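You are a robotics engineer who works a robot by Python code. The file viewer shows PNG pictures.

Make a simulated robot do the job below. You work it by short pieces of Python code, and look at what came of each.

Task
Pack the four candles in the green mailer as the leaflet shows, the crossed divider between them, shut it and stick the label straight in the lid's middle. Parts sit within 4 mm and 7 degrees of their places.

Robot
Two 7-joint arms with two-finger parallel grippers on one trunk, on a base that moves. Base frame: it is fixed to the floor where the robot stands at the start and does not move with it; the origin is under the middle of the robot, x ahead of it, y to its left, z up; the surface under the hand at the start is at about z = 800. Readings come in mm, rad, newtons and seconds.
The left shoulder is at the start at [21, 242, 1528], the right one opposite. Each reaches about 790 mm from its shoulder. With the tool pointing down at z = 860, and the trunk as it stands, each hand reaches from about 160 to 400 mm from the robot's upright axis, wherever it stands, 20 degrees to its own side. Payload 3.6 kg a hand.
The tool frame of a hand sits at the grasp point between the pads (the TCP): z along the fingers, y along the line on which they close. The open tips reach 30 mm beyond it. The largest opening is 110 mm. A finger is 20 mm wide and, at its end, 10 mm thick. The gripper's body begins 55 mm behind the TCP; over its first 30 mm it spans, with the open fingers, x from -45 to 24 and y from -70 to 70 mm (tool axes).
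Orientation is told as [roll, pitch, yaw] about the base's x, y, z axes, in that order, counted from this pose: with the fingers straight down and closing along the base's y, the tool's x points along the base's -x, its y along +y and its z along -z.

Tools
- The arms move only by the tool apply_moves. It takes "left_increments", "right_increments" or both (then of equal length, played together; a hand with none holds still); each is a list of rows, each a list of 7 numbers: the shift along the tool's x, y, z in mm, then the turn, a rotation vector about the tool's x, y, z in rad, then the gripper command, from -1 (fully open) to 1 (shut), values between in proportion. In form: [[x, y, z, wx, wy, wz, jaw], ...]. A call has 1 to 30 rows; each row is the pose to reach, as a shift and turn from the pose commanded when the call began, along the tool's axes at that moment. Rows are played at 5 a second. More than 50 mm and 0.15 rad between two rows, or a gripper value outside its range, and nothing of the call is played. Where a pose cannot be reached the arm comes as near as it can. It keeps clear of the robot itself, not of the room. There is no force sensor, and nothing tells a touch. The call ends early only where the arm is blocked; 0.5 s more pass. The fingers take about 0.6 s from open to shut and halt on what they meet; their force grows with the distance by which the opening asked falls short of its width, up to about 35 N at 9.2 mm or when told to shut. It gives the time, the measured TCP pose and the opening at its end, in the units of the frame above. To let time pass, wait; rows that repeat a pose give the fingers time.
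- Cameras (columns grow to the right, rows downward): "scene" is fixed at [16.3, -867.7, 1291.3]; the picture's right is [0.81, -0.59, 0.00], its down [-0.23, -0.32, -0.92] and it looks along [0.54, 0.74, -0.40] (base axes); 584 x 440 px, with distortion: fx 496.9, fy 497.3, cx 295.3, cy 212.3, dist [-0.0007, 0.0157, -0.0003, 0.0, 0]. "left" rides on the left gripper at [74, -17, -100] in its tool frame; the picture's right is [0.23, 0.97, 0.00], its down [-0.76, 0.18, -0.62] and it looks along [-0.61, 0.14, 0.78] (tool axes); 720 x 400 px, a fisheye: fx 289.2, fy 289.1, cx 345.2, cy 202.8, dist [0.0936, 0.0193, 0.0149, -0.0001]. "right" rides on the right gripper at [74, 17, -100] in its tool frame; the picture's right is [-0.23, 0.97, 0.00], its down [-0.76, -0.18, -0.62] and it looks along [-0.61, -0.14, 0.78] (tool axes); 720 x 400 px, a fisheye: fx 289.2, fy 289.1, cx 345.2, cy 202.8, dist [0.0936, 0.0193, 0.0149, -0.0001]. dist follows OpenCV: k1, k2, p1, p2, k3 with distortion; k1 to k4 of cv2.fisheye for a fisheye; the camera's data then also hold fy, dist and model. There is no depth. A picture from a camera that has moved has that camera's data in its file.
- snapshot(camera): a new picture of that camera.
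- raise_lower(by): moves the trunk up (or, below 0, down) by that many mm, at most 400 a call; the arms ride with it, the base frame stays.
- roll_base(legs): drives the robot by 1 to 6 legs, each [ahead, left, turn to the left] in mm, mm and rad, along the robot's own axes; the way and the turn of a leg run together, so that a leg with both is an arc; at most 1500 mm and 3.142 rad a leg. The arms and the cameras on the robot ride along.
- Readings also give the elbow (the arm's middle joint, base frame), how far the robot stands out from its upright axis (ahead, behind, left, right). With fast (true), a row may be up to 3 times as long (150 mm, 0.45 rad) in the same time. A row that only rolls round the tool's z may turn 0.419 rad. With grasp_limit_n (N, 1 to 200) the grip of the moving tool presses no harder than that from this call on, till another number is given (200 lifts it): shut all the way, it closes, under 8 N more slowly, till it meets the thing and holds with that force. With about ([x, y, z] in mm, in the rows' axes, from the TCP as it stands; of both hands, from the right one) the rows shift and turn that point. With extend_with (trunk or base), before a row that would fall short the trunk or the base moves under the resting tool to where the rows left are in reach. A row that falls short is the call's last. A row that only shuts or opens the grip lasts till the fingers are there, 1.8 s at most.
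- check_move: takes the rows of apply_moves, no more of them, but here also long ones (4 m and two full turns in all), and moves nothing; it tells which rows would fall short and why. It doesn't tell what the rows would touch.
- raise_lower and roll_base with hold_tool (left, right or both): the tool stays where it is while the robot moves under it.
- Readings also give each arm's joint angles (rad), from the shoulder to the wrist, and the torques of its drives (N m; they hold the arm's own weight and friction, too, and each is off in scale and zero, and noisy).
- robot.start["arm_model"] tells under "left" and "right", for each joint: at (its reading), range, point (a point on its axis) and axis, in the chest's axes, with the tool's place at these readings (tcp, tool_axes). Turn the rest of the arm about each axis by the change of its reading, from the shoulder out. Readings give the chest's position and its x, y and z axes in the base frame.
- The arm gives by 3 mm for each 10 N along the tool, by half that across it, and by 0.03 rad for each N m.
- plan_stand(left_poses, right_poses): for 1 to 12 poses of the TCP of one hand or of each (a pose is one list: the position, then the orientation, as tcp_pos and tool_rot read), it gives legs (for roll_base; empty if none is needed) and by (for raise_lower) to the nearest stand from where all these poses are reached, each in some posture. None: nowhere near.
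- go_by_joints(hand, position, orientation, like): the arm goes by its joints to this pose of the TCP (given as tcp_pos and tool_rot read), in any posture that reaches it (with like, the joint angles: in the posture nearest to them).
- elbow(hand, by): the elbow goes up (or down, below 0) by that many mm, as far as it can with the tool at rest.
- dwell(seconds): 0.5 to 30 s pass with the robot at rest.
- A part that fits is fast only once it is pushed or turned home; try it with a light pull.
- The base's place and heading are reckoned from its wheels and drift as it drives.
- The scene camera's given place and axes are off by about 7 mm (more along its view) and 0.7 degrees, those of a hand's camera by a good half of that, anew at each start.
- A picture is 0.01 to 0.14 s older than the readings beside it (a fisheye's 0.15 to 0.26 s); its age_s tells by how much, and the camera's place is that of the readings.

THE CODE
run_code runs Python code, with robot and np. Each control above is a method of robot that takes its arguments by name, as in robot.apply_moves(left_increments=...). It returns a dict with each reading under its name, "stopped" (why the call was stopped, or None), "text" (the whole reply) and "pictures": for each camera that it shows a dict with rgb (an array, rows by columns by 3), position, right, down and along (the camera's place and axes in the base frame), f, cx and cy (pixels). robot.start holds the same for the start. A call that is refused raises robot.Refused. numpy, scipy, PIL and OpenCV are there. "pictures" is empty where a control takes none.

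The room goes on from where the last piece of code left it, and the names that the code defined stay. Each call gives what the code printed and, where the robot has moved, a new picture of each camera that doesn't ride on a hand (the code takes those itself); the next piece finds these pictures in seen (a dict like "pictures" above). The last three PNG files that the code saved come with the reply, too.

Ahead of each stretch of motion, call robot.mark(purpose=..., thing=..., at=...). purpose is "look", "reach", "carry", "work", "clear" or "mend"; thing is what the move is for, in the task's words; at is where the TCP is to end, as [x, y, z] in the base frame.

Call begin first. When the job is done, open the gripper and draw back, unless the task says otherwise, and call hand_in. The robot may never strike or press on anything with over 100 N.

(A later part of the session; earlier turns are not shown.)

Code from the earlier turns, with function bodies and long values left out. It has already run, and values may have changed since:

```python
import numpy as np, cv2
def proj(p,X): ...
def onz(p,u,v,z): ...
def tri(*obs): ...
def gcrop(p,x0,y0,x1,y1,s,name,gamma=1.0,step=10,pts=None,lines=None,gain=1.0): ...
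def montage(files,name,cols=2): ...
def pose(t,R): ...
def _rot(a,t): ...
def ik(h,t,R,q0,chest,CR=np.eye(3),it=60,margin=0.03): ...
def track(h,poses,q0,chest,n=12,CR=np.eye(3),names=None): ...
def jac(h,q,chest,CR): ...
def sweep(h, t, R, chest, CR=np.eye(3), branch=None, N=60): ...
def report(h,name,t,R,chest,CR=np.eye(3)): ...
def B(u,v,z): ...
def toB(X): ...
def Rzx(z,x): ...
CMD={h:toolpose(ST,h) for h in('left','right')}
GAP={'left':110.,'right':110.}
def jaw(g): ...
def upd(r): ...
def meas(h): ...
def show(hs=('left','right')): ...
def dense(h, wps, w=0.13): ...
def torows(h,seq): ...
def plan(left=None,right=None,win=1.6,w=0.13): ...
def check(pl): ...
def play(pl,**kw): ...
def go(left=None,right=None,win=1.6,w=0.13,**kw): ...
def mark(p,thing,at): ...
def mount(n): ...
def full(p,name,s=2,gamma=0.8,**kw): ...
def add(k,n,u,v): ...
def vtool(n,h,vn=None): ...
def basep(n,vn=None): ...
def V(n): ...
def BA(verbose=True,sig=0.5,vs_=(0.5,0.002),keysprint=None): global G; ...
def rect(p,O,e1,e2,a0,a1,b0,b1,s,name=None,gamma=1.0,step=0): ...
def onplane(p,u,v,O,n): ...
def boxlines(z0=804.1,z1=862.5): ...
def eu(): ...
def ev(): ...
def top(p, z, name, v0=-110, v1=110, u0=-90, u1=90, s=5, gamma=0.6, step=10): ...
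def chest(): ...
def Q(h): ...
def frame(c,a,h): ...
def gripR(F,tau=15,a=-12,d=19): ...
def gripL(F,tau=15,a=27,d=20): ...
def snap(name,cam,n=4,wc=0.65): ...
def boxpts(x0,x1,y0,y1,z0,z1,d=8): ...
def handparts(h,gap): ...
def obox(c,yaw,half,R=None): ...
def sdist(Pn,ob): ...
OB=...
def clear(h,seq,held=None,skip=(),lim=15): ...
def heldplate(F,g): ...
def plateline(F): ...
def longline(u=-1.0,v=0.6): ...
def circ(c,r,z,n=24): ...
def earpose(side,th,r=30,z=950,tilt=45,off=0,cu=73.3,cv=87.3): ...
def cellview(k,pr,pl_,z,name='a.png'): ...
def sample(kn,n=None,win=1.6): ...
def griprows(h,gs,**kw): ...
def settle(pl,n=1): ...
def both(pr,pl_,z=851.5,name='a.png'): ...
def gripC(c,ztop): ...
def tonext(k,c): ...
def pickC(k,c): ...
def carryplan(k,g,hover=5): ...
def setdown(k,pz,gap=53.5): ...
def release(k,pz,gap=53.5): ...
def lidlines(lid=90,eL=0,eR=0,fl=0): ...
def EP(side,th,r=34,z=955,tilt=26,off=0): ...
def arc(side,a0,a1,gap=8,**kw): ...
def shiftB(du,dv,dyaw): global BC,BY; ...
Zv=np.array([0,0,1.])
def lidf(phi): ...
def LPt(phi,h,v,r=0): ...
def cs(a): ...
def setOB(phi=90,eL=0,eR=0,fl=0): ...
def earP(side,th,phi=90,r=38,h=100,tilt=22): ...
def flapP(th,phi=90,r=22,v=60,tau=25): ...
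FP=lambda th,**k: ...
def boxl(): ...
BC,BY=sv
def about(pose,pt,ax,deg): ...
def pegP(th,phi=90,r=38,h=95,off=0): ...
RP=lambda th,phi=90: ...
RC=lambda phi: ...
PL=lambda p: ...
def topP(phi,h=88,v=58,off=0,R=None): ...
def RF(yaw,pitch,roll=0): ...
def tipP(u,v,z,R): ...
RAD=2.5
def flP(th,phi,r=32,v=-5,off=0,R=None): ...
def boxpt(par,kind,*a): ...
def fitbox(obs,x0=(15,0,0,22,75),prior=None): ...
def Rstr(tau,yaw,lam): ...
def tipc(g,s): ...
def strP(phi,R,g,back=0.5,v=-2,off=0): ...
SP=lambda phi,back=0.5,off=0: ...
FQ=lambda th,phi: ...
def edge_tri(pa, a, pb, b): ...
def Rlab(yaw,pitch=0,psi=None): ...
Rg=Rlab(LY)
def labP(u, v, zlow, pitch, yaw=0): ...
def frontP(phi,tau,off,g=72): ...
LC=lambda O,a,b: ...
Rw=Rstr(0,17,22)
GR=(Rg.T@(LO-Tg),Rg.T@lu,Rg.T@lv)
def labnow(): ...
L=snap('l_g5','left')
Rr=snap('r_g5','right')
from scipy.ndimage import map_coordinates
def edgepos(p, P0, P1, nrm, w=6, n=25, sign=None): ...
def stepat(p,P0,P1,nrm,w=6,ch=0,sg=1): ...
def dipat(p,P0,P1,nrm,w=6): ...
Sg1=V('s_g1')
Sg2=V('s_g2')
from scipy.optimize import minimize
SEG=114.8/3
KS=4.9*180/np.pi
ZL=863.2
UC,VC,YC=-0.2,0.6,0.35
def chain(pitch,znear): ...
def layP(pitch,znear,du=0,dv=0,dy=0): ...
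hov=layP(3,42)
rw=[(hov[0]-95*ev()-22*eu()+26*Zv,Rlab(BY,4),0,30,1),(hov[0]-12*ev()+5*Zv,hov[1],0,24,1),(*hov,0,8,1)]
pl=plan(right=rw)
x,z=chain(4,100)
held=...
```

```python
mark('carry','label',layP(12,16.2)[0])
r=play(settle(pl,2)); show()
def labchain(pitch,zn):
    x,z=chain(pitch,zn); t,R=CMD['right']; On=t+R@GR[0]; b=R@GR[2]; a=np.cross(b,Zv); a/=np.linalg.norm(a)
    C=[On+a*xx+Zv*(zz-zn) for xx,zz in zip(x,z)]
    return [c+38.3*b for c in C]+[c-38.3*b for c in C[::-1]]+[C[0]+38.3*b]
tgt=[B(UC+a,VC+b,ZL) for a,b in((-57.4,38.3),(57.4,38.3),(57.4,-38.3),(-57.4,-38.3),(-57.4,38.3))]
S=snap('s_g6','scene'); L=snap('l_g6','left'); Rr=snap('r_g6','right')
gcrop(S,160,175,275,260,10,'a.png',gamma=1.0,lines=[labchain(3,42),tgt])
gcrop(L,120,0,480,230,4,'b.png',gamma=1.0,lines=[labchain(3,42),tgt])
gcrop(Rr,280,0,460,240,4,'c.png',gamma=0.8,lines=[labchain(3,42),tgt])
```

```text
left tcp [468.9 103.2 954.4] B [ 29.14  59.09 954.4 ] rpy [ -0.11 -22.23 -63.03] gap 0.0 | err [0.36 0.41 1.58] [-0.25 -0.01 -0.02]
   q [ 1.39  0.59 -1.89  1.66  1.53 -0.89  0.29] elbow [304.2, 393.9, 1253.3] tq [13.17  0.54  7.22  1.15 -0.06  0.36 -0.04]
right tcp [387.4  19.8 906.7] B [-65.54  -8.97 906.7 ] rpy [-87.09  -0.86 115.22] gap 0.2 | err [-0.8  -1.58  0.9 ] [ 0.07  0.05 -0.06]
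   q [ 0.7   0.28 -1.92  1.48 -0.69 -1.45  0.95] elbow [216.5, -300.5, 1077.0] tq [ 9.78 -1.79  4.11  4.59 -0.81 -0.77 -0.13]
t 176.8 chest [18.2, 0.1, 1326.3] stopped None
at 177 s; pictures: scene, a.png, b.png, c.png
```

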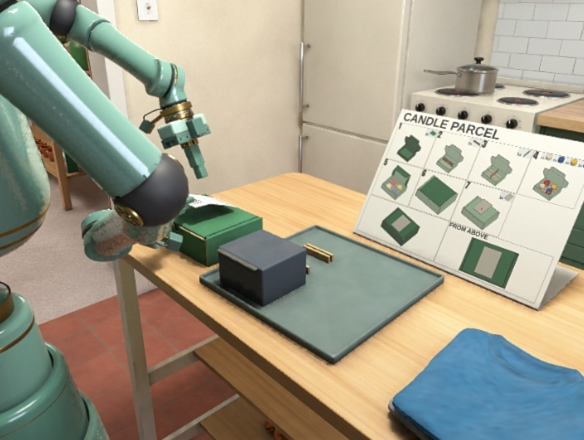

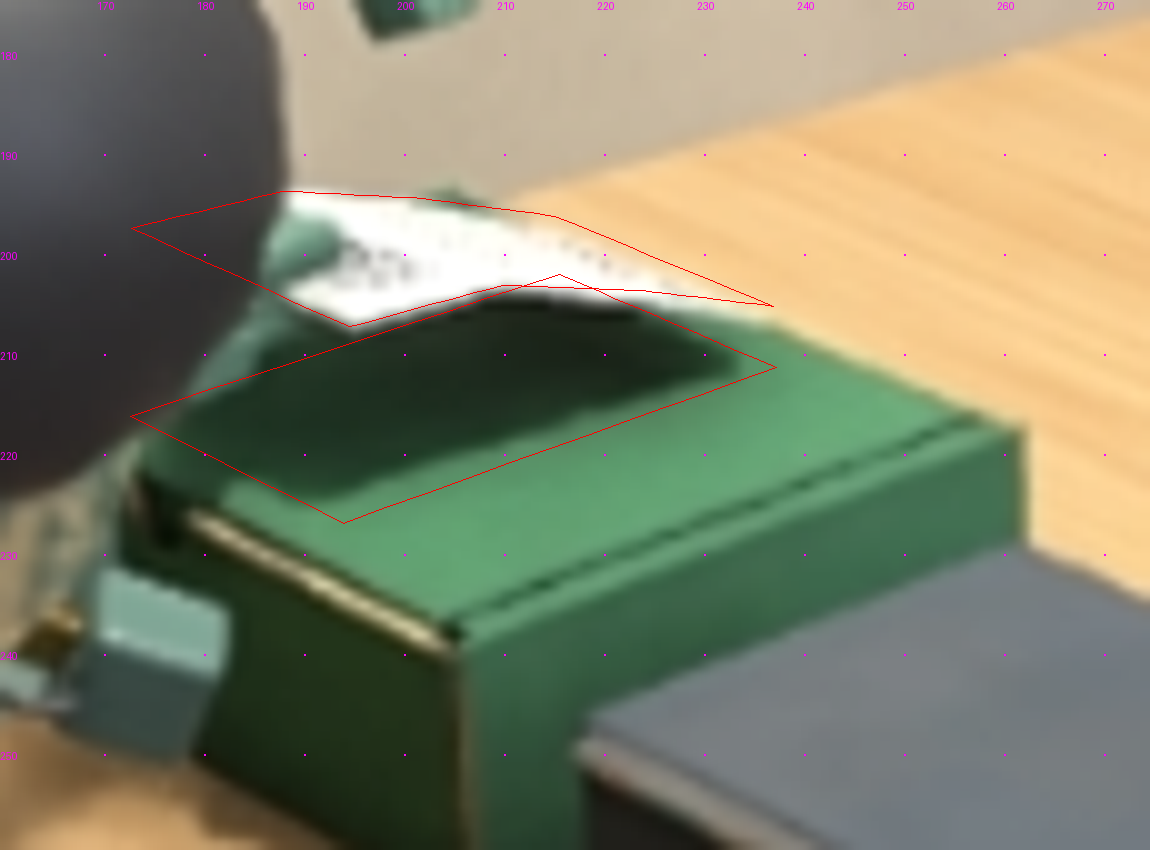

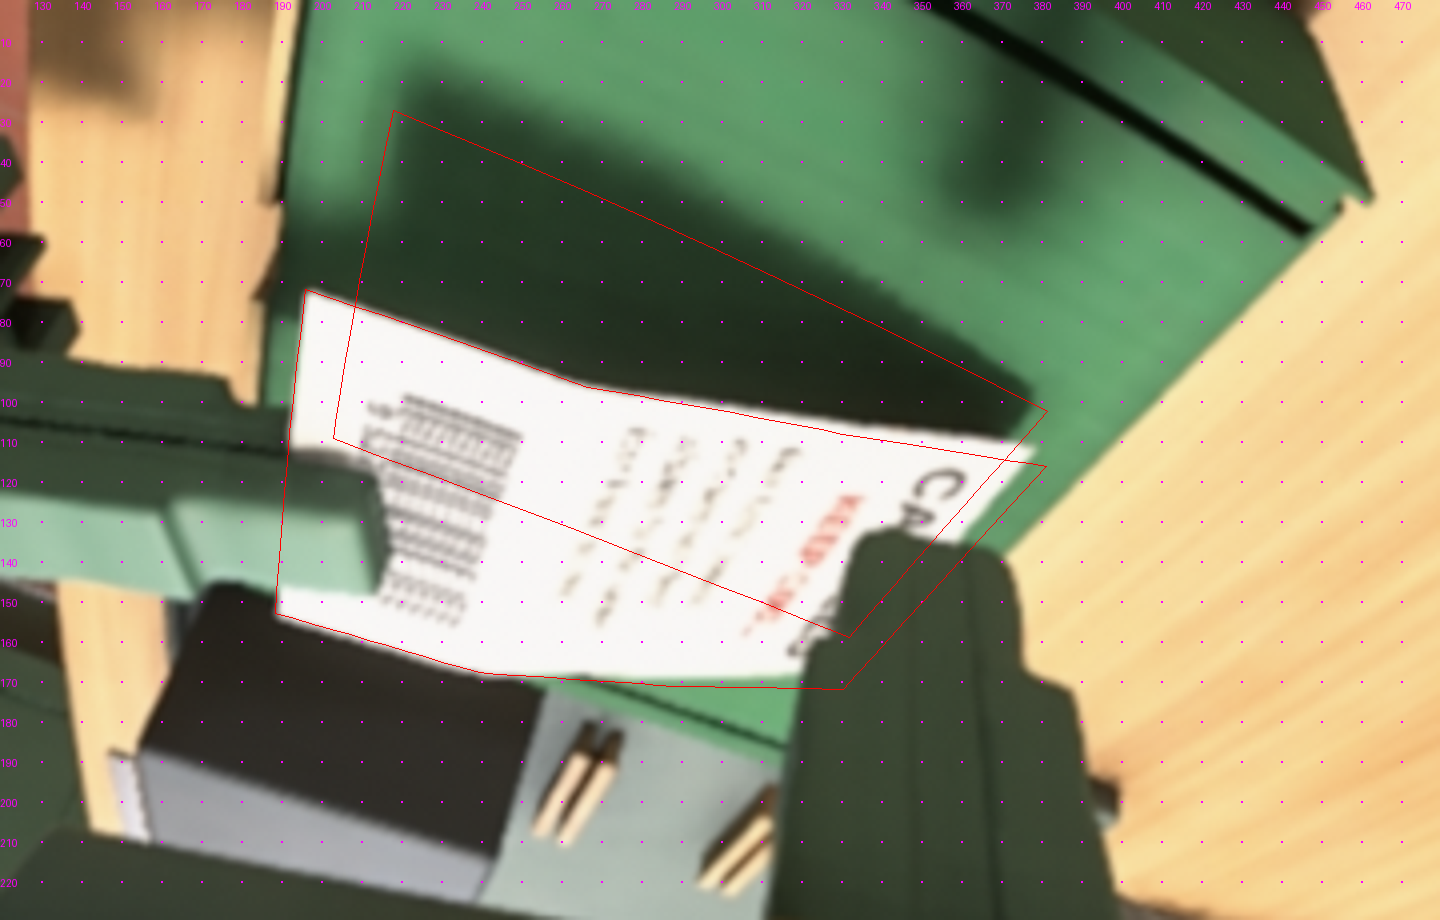

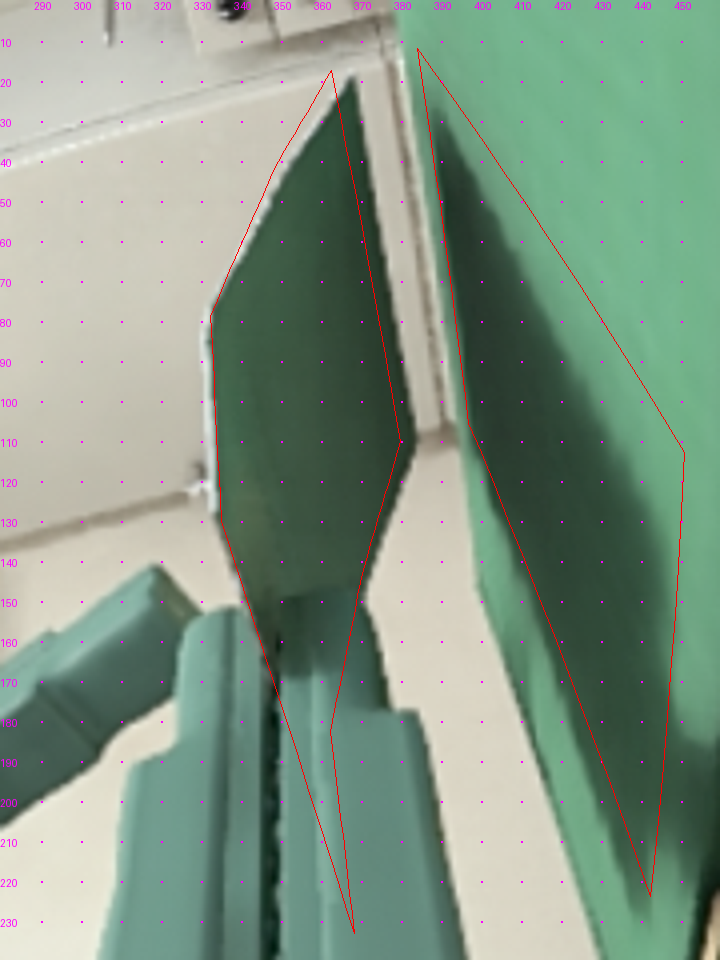

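```python
A={'fL':tri((L,379.3,111.3),(Rr,383.8,110.5)),'fR':tri((S,235.5,206.8),(Rr,367.7,17.5)),'nR':tri((L,187.7,153),(Rr,333,129),(S,194.5,207.8)),'k1R':tri((L,240.5,168.3),(Rr,331.5,77.5))}
for k,(p,e) in A.items(): print(k,toB(p),e)
print('nL',toB(onz(L,195.3,71.3,905.4)),'k1L',toB(onz(L,266,96,903.4)))
print([toB(p).round(1) for p in labchain(3,42)])
```

```text
fL [ 55.17  39.6  874.4 ] [0.1, 0.1]
fR [ 53.29 -37.64 874.8 ] [0.1, 0.1]
nR [-53.62 -39.39 905.  ] [0.3, 0.6, 0.4]
k1R [-13.66 -37.87 903.4 ] [0.1, 0.1]
nL [-53.62  39.   905.4 ] k1L [-15.31  39.13 903.4 ]
[array([-53.3,  38.6, 905.2]), array([-15.1,  38.8, 903.2]), array([ 21.3,  39. , 891.5]), array([ 57. ,  39.2, 877.5]), array([ 57.4, -37.3, 877.5]), array([ 21.8, -37.6, 891.5]), array([-14.6, -37.8, 903.2]), array([-52.8, -38. , 905.2]), array([-53.3,  38.6, 905.2])]
at 177 s; pictures: none, as the robot has not moved
```

```python
def pressP(u,v,dz,R=None):
    R=Rw if R is None else R
    return B(u,v,ZL+dz+RAD)-R@np.array([10-RAD,0,30-RAD]),R
rw=[(*layP(3,31,du=2),0,5,1),(*layP(5,26,du=1.3),0,4,1),(*layP(8,21,du=0.7),0,4,1),(*layP(12,16.6,du=0.4),0,4,1.2)]
lw=[(None,None,None,5,1),(*pressP(39,6,38),None,14,2),(*pressP(39,1,20),None,8,2)]
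pl=plan(right=rw,left=lw); check(pl)
clear('right',pl['right'][-1:],lim=15,skip=('candles','short','long','earL0','earL1','earL2','earR0','earR1','earR2'))
r=play(settle(pl)); show()
S=snap('s_g7','scene'); L=snap('l_g7','left'); Rr=snap('r_g7','right')
gcrop(S,160,175,275,260,10,'a.png',gamma=1.0,lines=[tgt])
gcrop(L,100,0,500,260,3,'b.png',gamma=1.0,lines=[labchain(12,16.6)])
gcrop(Rr,280,0,460,240,4,'c.png',gamma=0.8,lines=[tgt])
```

```text
9 rows: every row is in reach
right 1 rows; near: {('f1', 'front'): (4.8, 0), ('f1', 'flap'): (5.2, 0), ('f1', 'lid'): (2.3, 0), ('f2', 'lid'): (12.1, 0)}
left tcp [488.7  51.6 915.8] B [ 39.73   4.85 915.8 ] rpy [ -0.11 -22.23 -63.03] gap 0.0 | err [1.57 0.93 1.79] [-0.25 -0.01 -0.02]
   q [ 1.3   0.39 -1.87  1.42  1.52 -0.85  0.26] elbow [321.5, 332.9, 1227.7] tq [13.58 -0.56  7.19  1.19  0.02  0.44 -0.06]
right tcp [385.5  20.2 883.3] B [-67.34  -8.25 883.3 ] rpy [-78.27  -3.27 114.88] gap 0.2 | err [-0.25 -0.73  1.11] [ 0.11  0.2  -0.1 ]
   q [ 0.72  0.29 -1.93  1.51 -0.56 -1.37  0.89] elbow [221.4, -302.3, 1079.0] tq [10.26 -1.81  4.24  4.56 -0.89 -0.78 -0.07]
t 179.2 chest [18.2, -0.0, 1326.0] stopped None
at 179 s; pictures: scene, a.png, b.png, c.png
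```

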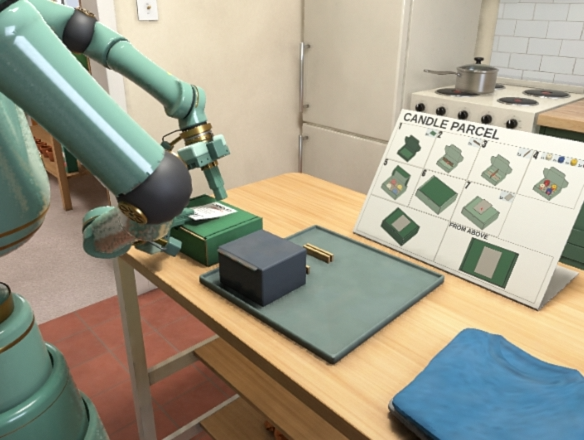

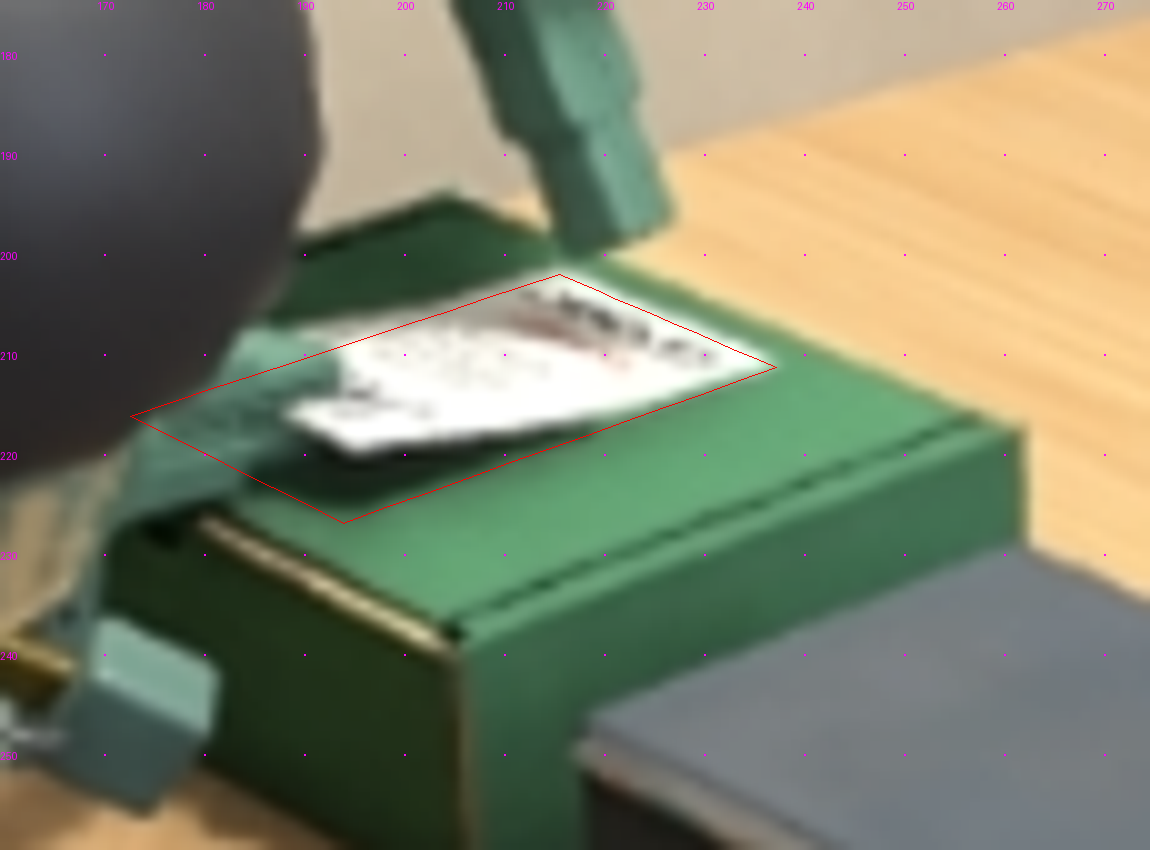

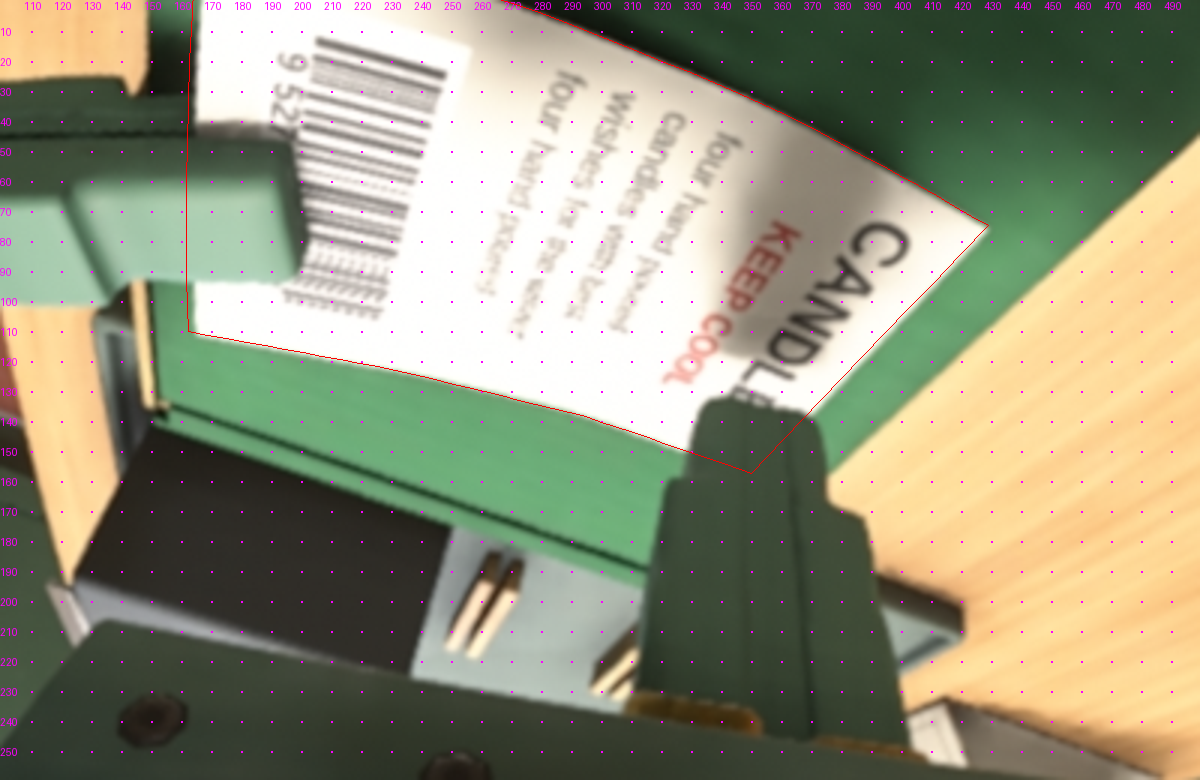

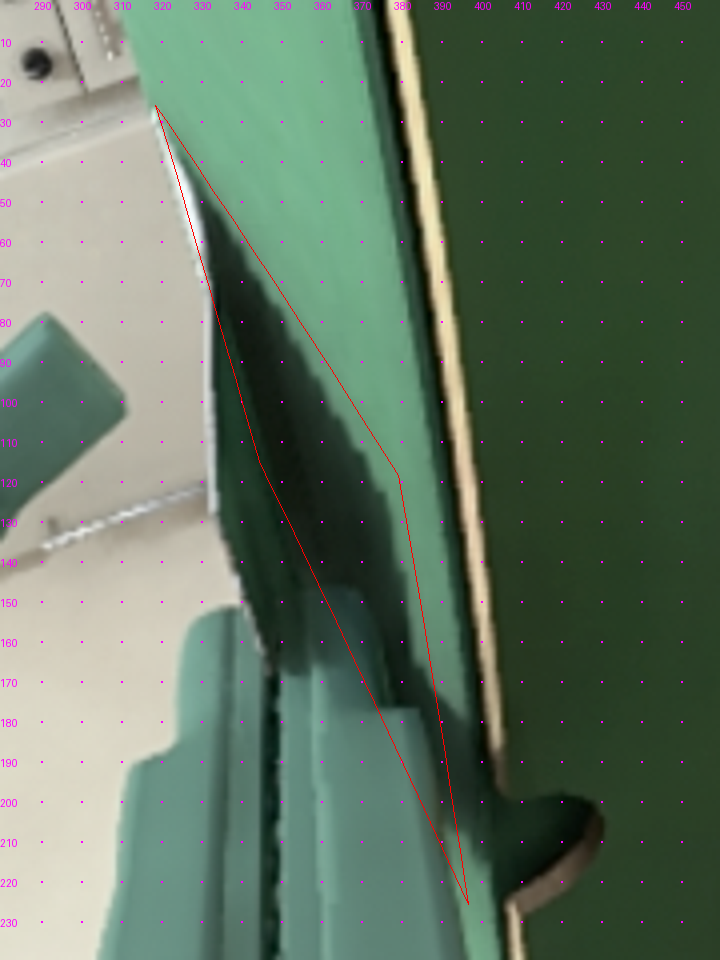

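```python
z=863.2
print('L lid back',71.5+stepat(L,B(71.5,40,z),B(71.5,10,z),eu()),'label far',57+stepat(L,B(57,33,z),B(57,5,z),eu(),sg=-1),'label left',39+stepat(L,B(54,39,z+0.3),B(40,39,z+1),ev(),sg=-1),'right gap',-89+dipat(L,B(10,-89,z),B(-50,-89,z),ev()),'front gap',-73+dipat(L,B(-73,-55,z),B(-73,-80,z),eu()))
print('S lid back',71.5+stepat(S,B(71.5,25,z),B(71.5,-35,z),eu()),'label far',57+stepat(S,B(57,25,z),B(57,-30,z),eu(),sg=-1),'label right',-38+stepat(S,B(54,-38,z+0.3),B(35,-38,z+1),ev()),'right gap',-89+dipat(S,B(55,-89,z),B(0,-89,z),ev()))
```

```text
L lid back 71.8 label far 58.2 label left 38.8 right gap -88.5 front gap -71.6
S lid back 71.9 label far 59.8 label right -35.7 right gap -89.3
at 179 s; pictures: none, as the robot has not moved
```

```python
mark('work','label',pressP(38,0.6,-3)[0])
r=play(plan(left=[(*pressP(38,0.6,4),None,9,1),(*pressP(38,0.6,-3),None,3.5,1)])); show(['left'])
L=snap('l_g8','left'); S=snap('s_g8','scene')
gcrop(L,100,0,500,260,3,'b.png',gamma=1.0,lines=[tgt])
gcrop(S,160,175,275,260,10,'a.png',gamma=1.0,lines=[tgt])
tr,Rr_=CMD['right']
up=-Rr_[:,1]
t1=tr+3*up
rw=[(t1-12*Rr_[:,2]-0.5*Zv,None,7,6,1),(t1-28*Rr_[:,2]-4*Zv,None,7,10,1),(t1-55*Rr_[:,2]-15*ev()-4*Zv,None,7,18,1),(t1-65*Rr_[:,2]-85*ev()+15*Zv,None,7,30,1)]
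CMD_=dict(CMD); CMD['right']=(t1,Rr_); GAP['right']=7
pl=plan(right=rw); CMD['right']=(tr,Rr_); GAP['right']=0
check(pl); clear('right',pl['right'],lim=15,skip=('candles','short','long','earL0','earL1','earL2','earR0','earR1','earR2'))
for t,R,g in pl['right']: print(toB(t+30*R[:,2]))
```

```text
left tcp [486.   51.7 896.4] B [ 37.09   5.41 896.4 ] rpy [ -0.06 -22.29 -63.03] gap 0.0 | err [-0.21  1.6   5.39] [-0.28 -0.08  0.  ]
   q [ 1.26  0.37 -1.87  1.36  1.5  -0.82  0.23] elbow [317.9, 329.0, 1212.0] tq [10.45 -0.39  4.85  0.08 -0.24  0.14 -0.05]
t 180.4 chest [17.3, 0.1, 1326.1] stopped None
10 rows: every row is in reach
right 10 rows; near: {('f1', 'front'): (4.2, 0), ('f1', 'flap'): (5.0, 0), ('f1', 'lid'): (2.1, 0)}
[-39.77  -0.12 879.39]
[-44.43  -1.42 880.17]
[-50.93  -3.25 880.79]
[-59.62  -5.95 880.92]
[-70.59 -12.65 882.14]
[-82.9  -24.04 884.93]
[-91.21 -43.17 890.21]
[-95.21 -69.85 897.9 ]
[-98.24 -93.22 904.66]
[ -99.36 -101.83  907.15]
at 180 s; pictures: scene, b.png, a.png
```

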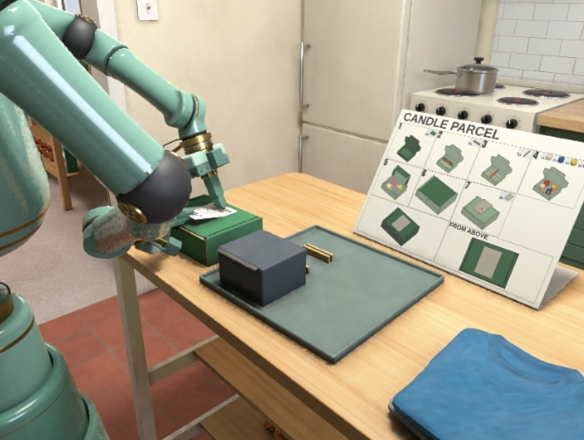

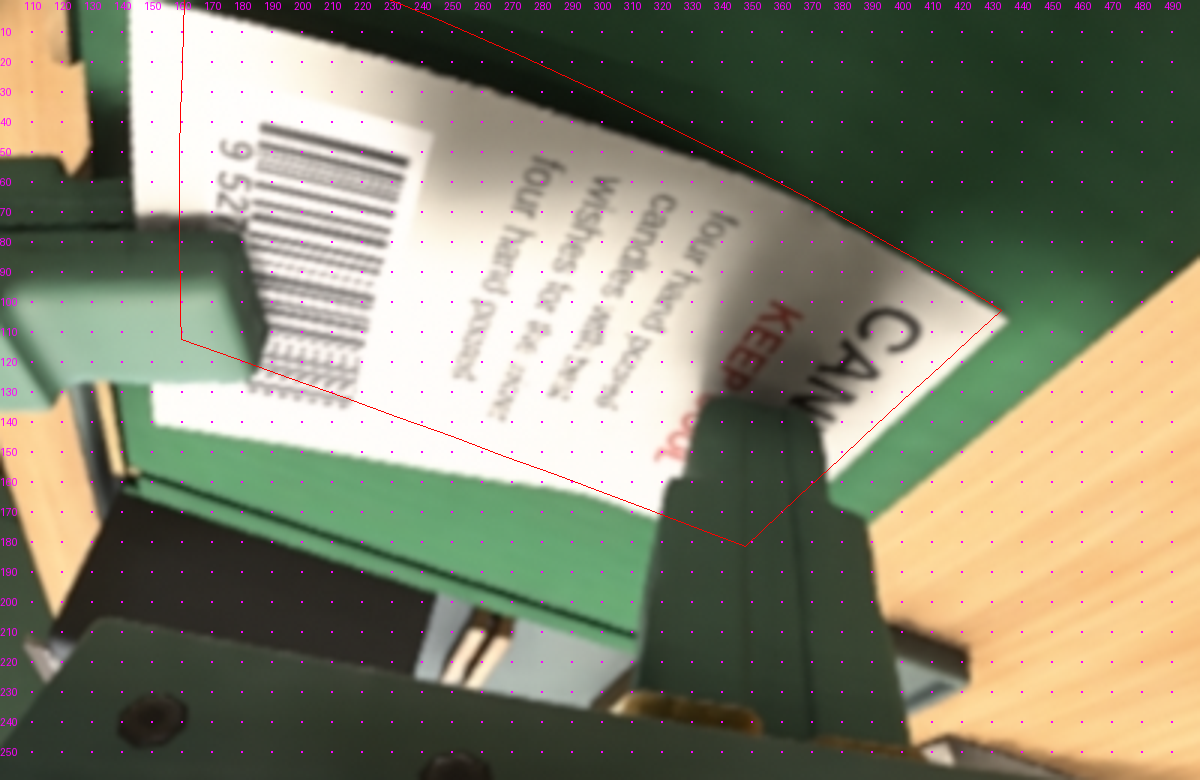

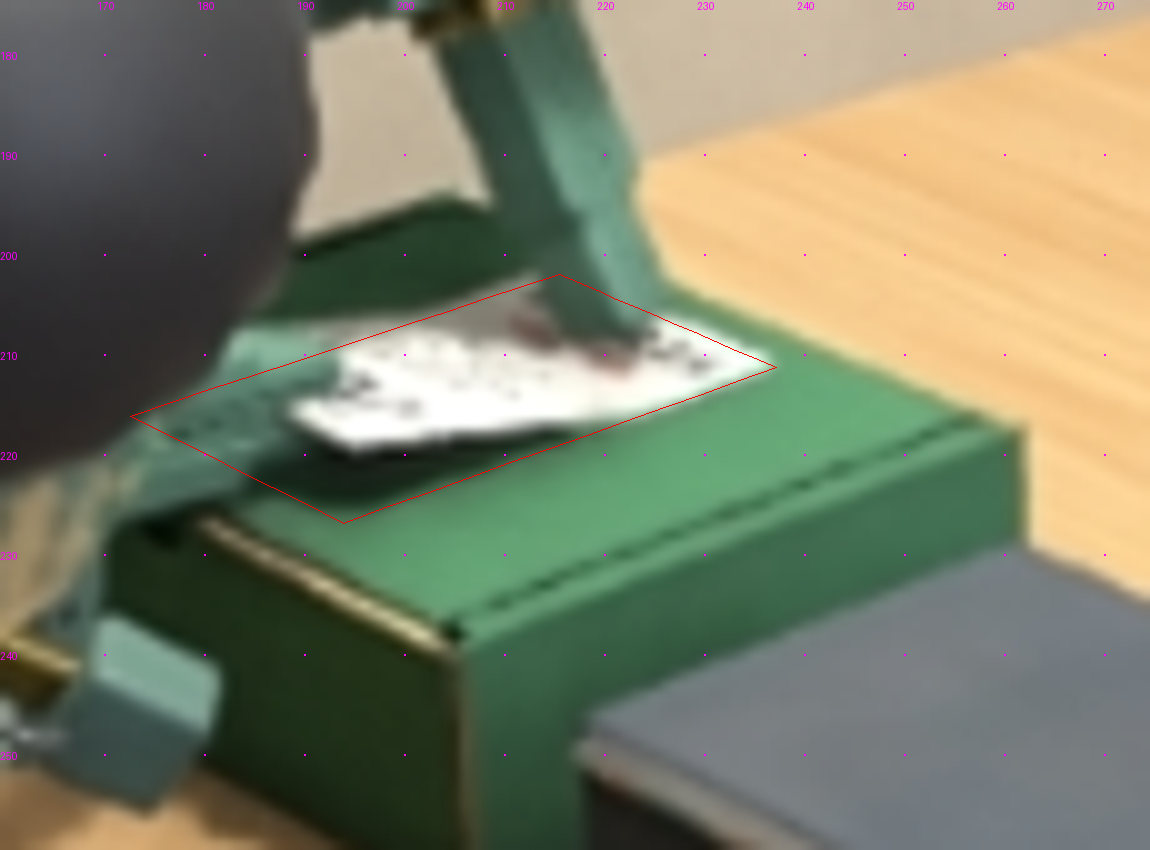

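```python
mark('clear','label',t1-70*Rr_[:,2]-70*ev()+75*Zv)
r=play({'right':[(tr+1.0*up,Rr_,7),(t1,Rr_,7)]}); show(['right'])
rw=[(t1-12*Rr_[:,2]-0.5*Zv,None,7,6,1),(t1-28*Rr_[:,2]-3*Zv,None,7,10,1),(t1-55*Rr_[:,2]-10*ev()+5*Zv,None,7,18,1),(t1-65*Rr_[:,2]-40*ev()+45*Zv,None,30,28,1),(t1-70*Rr_[:,2]-70*ev()+75*Zv,None,80,28,1)]
pl=plan(right=rw); check(pl); clear('right',pl['right'][4:],lim=25,skip=('candles','short','long','earL0','earL1','earL2','earR0','earR1','earR2'))
r=play(pl); show()
L=snap('l_g9','left'); S=snap('s_g9','scene')
gcrop(L,100,0,500,260,3,'b.png',gamma=1.0,lines=[tgt])
gcrop(S,140,165,275,260,9,'a.png',gamma=1.0,lines=[tgt])
```

```text
right tcp [386.4  19.6 885.3] B [-66.56  -9.   885.3 ] rpy [-78.21  -3.04 114.88] gap 6.2 | err [ 0.03 -1.44  0.18] [-0.12  0.15 -0.1 ]
   q [ 0.73  0.29 -1.93  1.52 -0.55 -1.37  0.89] elbow [222.0, -304.5, 1081.2] tq [10.14 -2.29  4.18  4.3  -0.91 -0.77 -0.03]
t 181.3 chest [17.7, 0.2, 1326.0] stopped None
11 rows: every row is in reach
right 7 rows; near: {('f1', 'front'): (8.5, 0), ('f1', 'flap'): (9.7, 0), ('f1', 'lid'): (8.4, 0), ('f2', 'lid'): (24.7, 0)}
left tcp [486.   51.5 894.2] B [ 37.05   5.21 894.2 ] rpy [  0.11 -22.17 -62.97] gap 0.0 | err [-0.21  1.4   3.19] [-0.11 -0.17  0.13]
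   q [ 1.26  0.37 -1.87  1.36  1.5  -0.82  0.23] elbow [315.6, 329.5, 1208.5] tq [11.17 -0.94  5.18  1.41  0.04  0.39 -0.02]
right tcp [338.1 -79.  973.2] B [-131.17  -97.77  973.2 ] rpy [-78.38  -2.69 115.05] gap 80.0 | err [ 1.47 -1.44 -0.98] [-0.36 -0.15  0.06]
   q [ 0.79  0.7  -1.98  2.1  -0.55 -1.49  0.76] elbow [201.3, -422.3, 1127.8] tq [ 7.25  0.83  3.59  5.7  -0.96 -0.66 -0.12]
t 184.5 chest [17.6, 0.2, 1326.2] stopped None
at 185 s; pictures: scene, b.png, a.png
```

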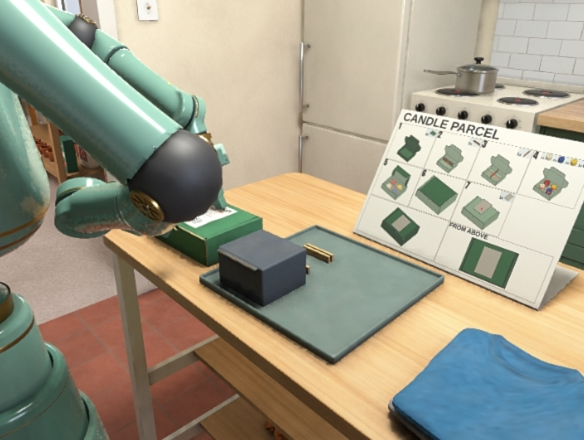

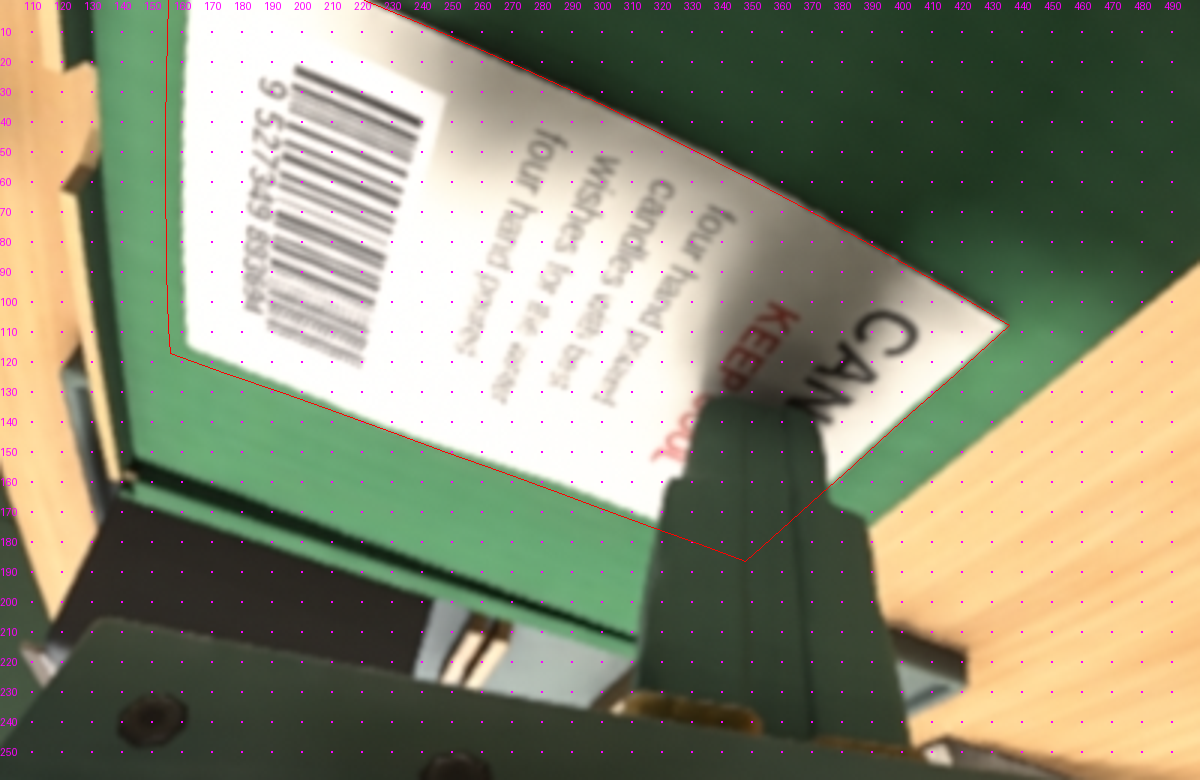

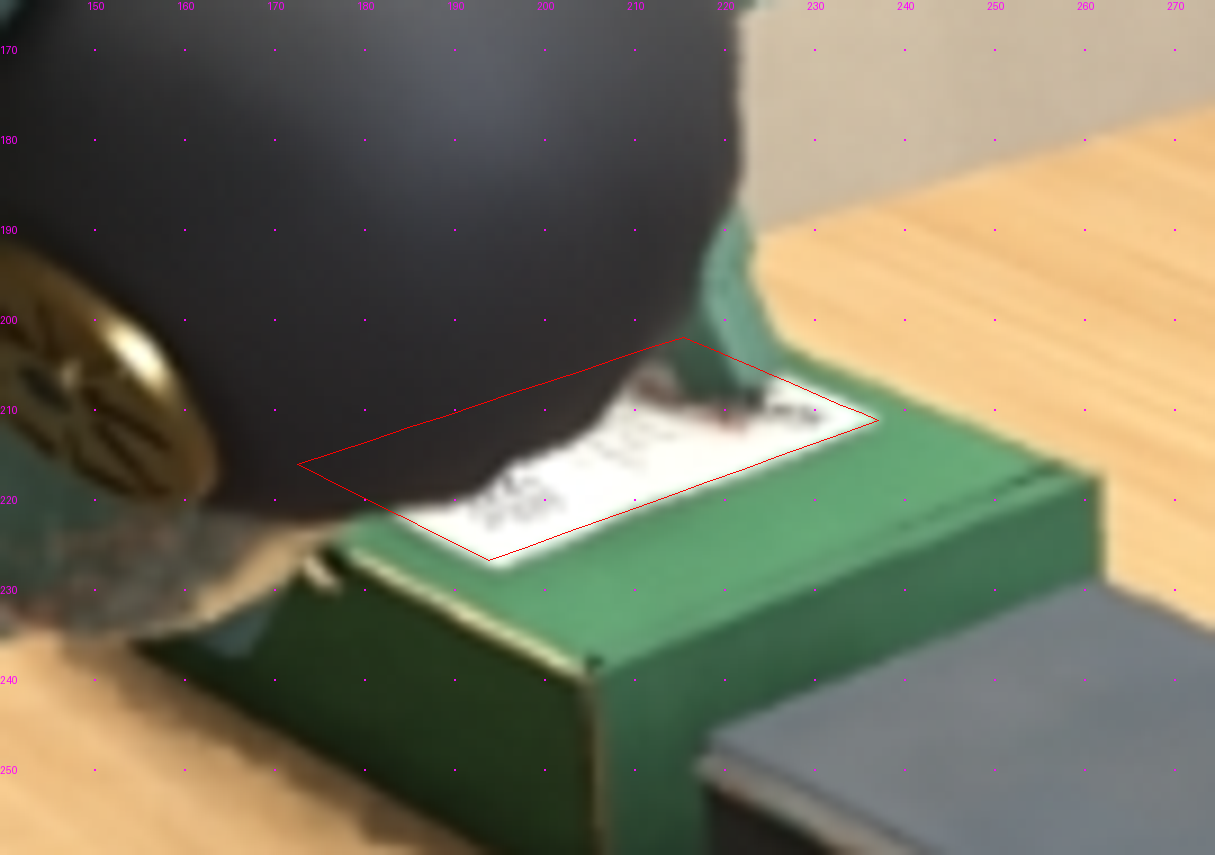

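```python
gcrop(V('l_g8'),105,100,200,190,8,'t/a.bmp',gamma=0.8,step=5); gcrop(L,105,100,200,190,8,'t/b.bmp',gamma=0.8,step=5); montage(['t/a.bmp','t/b.bmp'],'a.png')
for nm,p,uv in(('before',V('l_g8'),(146,155.5)),('now',L,(144.3,151.5))):
    print(nm,toB(onplane(p,*uv,B(0,-87,0),ev())))
Rr=snap('r_g9','right'); full(Rr,'b.png',s=2,gamma=0.8)
```

```text
before [-69.08 -87.   863.96]
now [-70.93 -87.   857.41]
at 185 s; pictures: a.png, b.png
```

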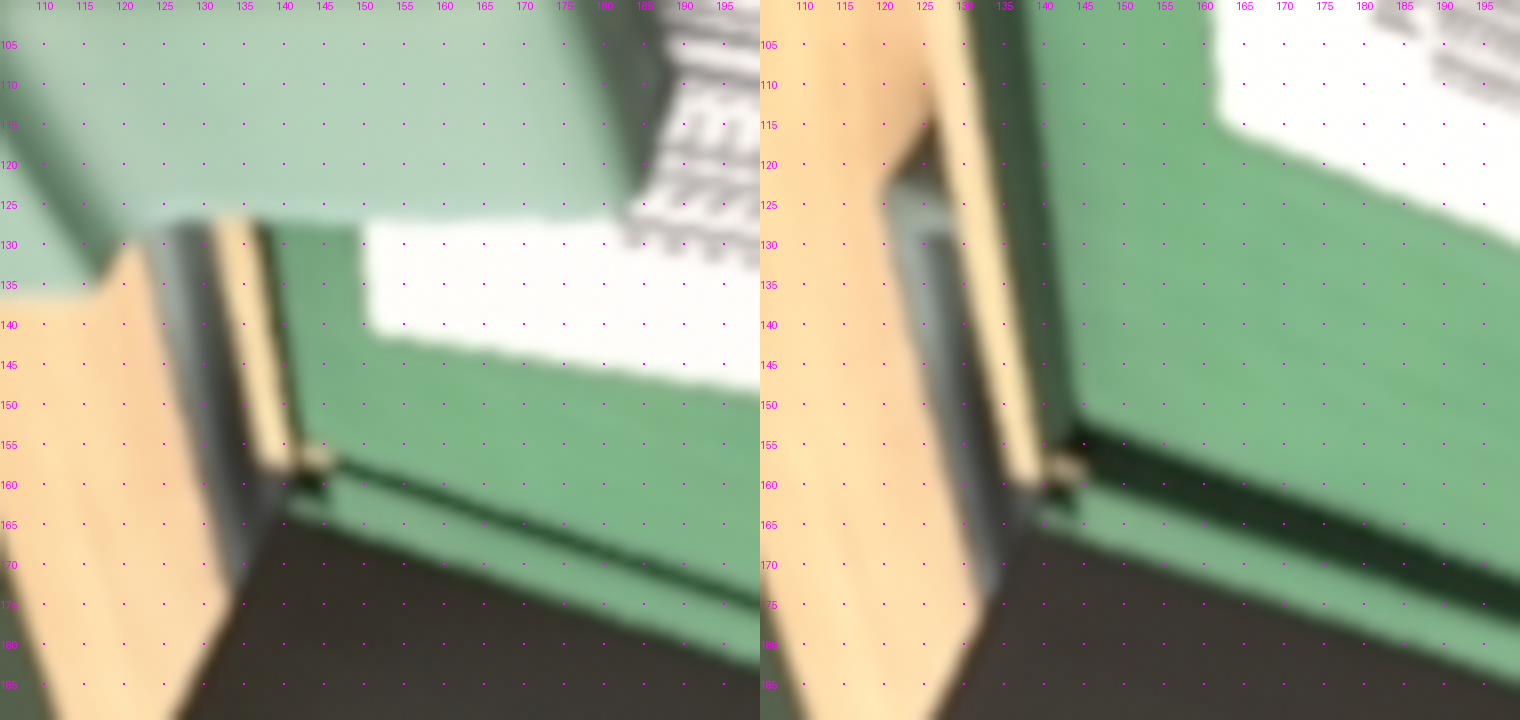

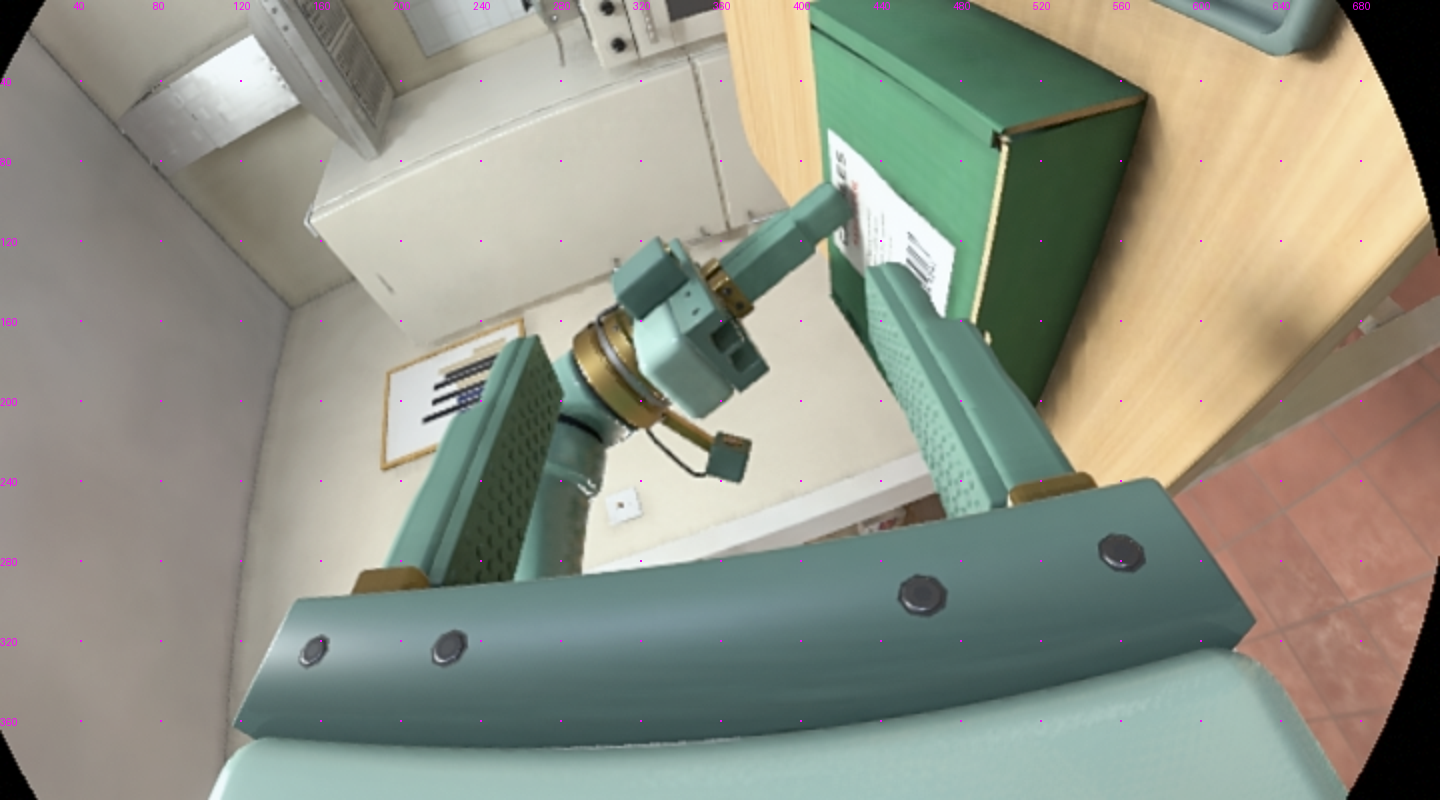

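```python
mark('work','label',pressP(0,0.6,-4)[0])
r=play(settle(plan(left=[(*pressP(36,0.6,8),None,7,1),(*pressP(6,0.6,9),None,16,1),(*pressP(0,0.6,4),None,6,1)]))); show(['left'])
L=snap('l_h1','left'); Rr=snap('r_h1','right'); S=snap('s_h1','scene')
gcrop(L,130,0,560,260,3,'a.png',gamma=0.9,lines=[tgt])
gcrop(V('r_g9'),390,0,590,200,4,'t/a.bmp',gamma=0.8); gcrop(Rr,390,0,590,200,4,'t/b.bmp',gamma=0.8); montage(['t/a.bmp','t/b.bmp'],'b.png')
def lidz(p):
    # height of the lid's right edge near the front, from the left camera, relative to the wall top beside it
    P0,P1=B(-35,-87,860),B(-62,-87,860); a=stepat(p,P0,P1,Zv,w=9,ch=1,sg=-1); b=stepat(p,B(-35,-91,862),B(-62,-91,862),Zv,w=7,ch=1,sg=1)
    return 860+a,862+b
for k in('l_g5','l_g7','l_g8','l_g9','l_h1'): print(k,lidz(V(k)))
```

```text
left tcp [449.4  44.3 898.3] B [ -0.24   4.45 898.3 ] rpy [  0.   -22.17 -62.97] gap 0.0 | err [0.62 0.76 0.29] [-0.15 -0.08  0.08]
   q [ 1.28  0.41 -1.92  1.53  1.35 -0.83  0.44] elbow [315.0, 338.6, 1217.6] tq [12.73 -0.7   6.9   1.41  0.    0.3  -0.06]
t 186.2 chest [18.1, -0.1, 1326.6] stopped None
l_g5 (863.4, 863.4)
l_g7 (863.3, 862.8)
l_g8 (864.2, 864.0)
l_g9 (867.8, 861.1)
l_h1 (858.9, 861.8)
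at 186 s; pictures: scene, a.png, b.png
```

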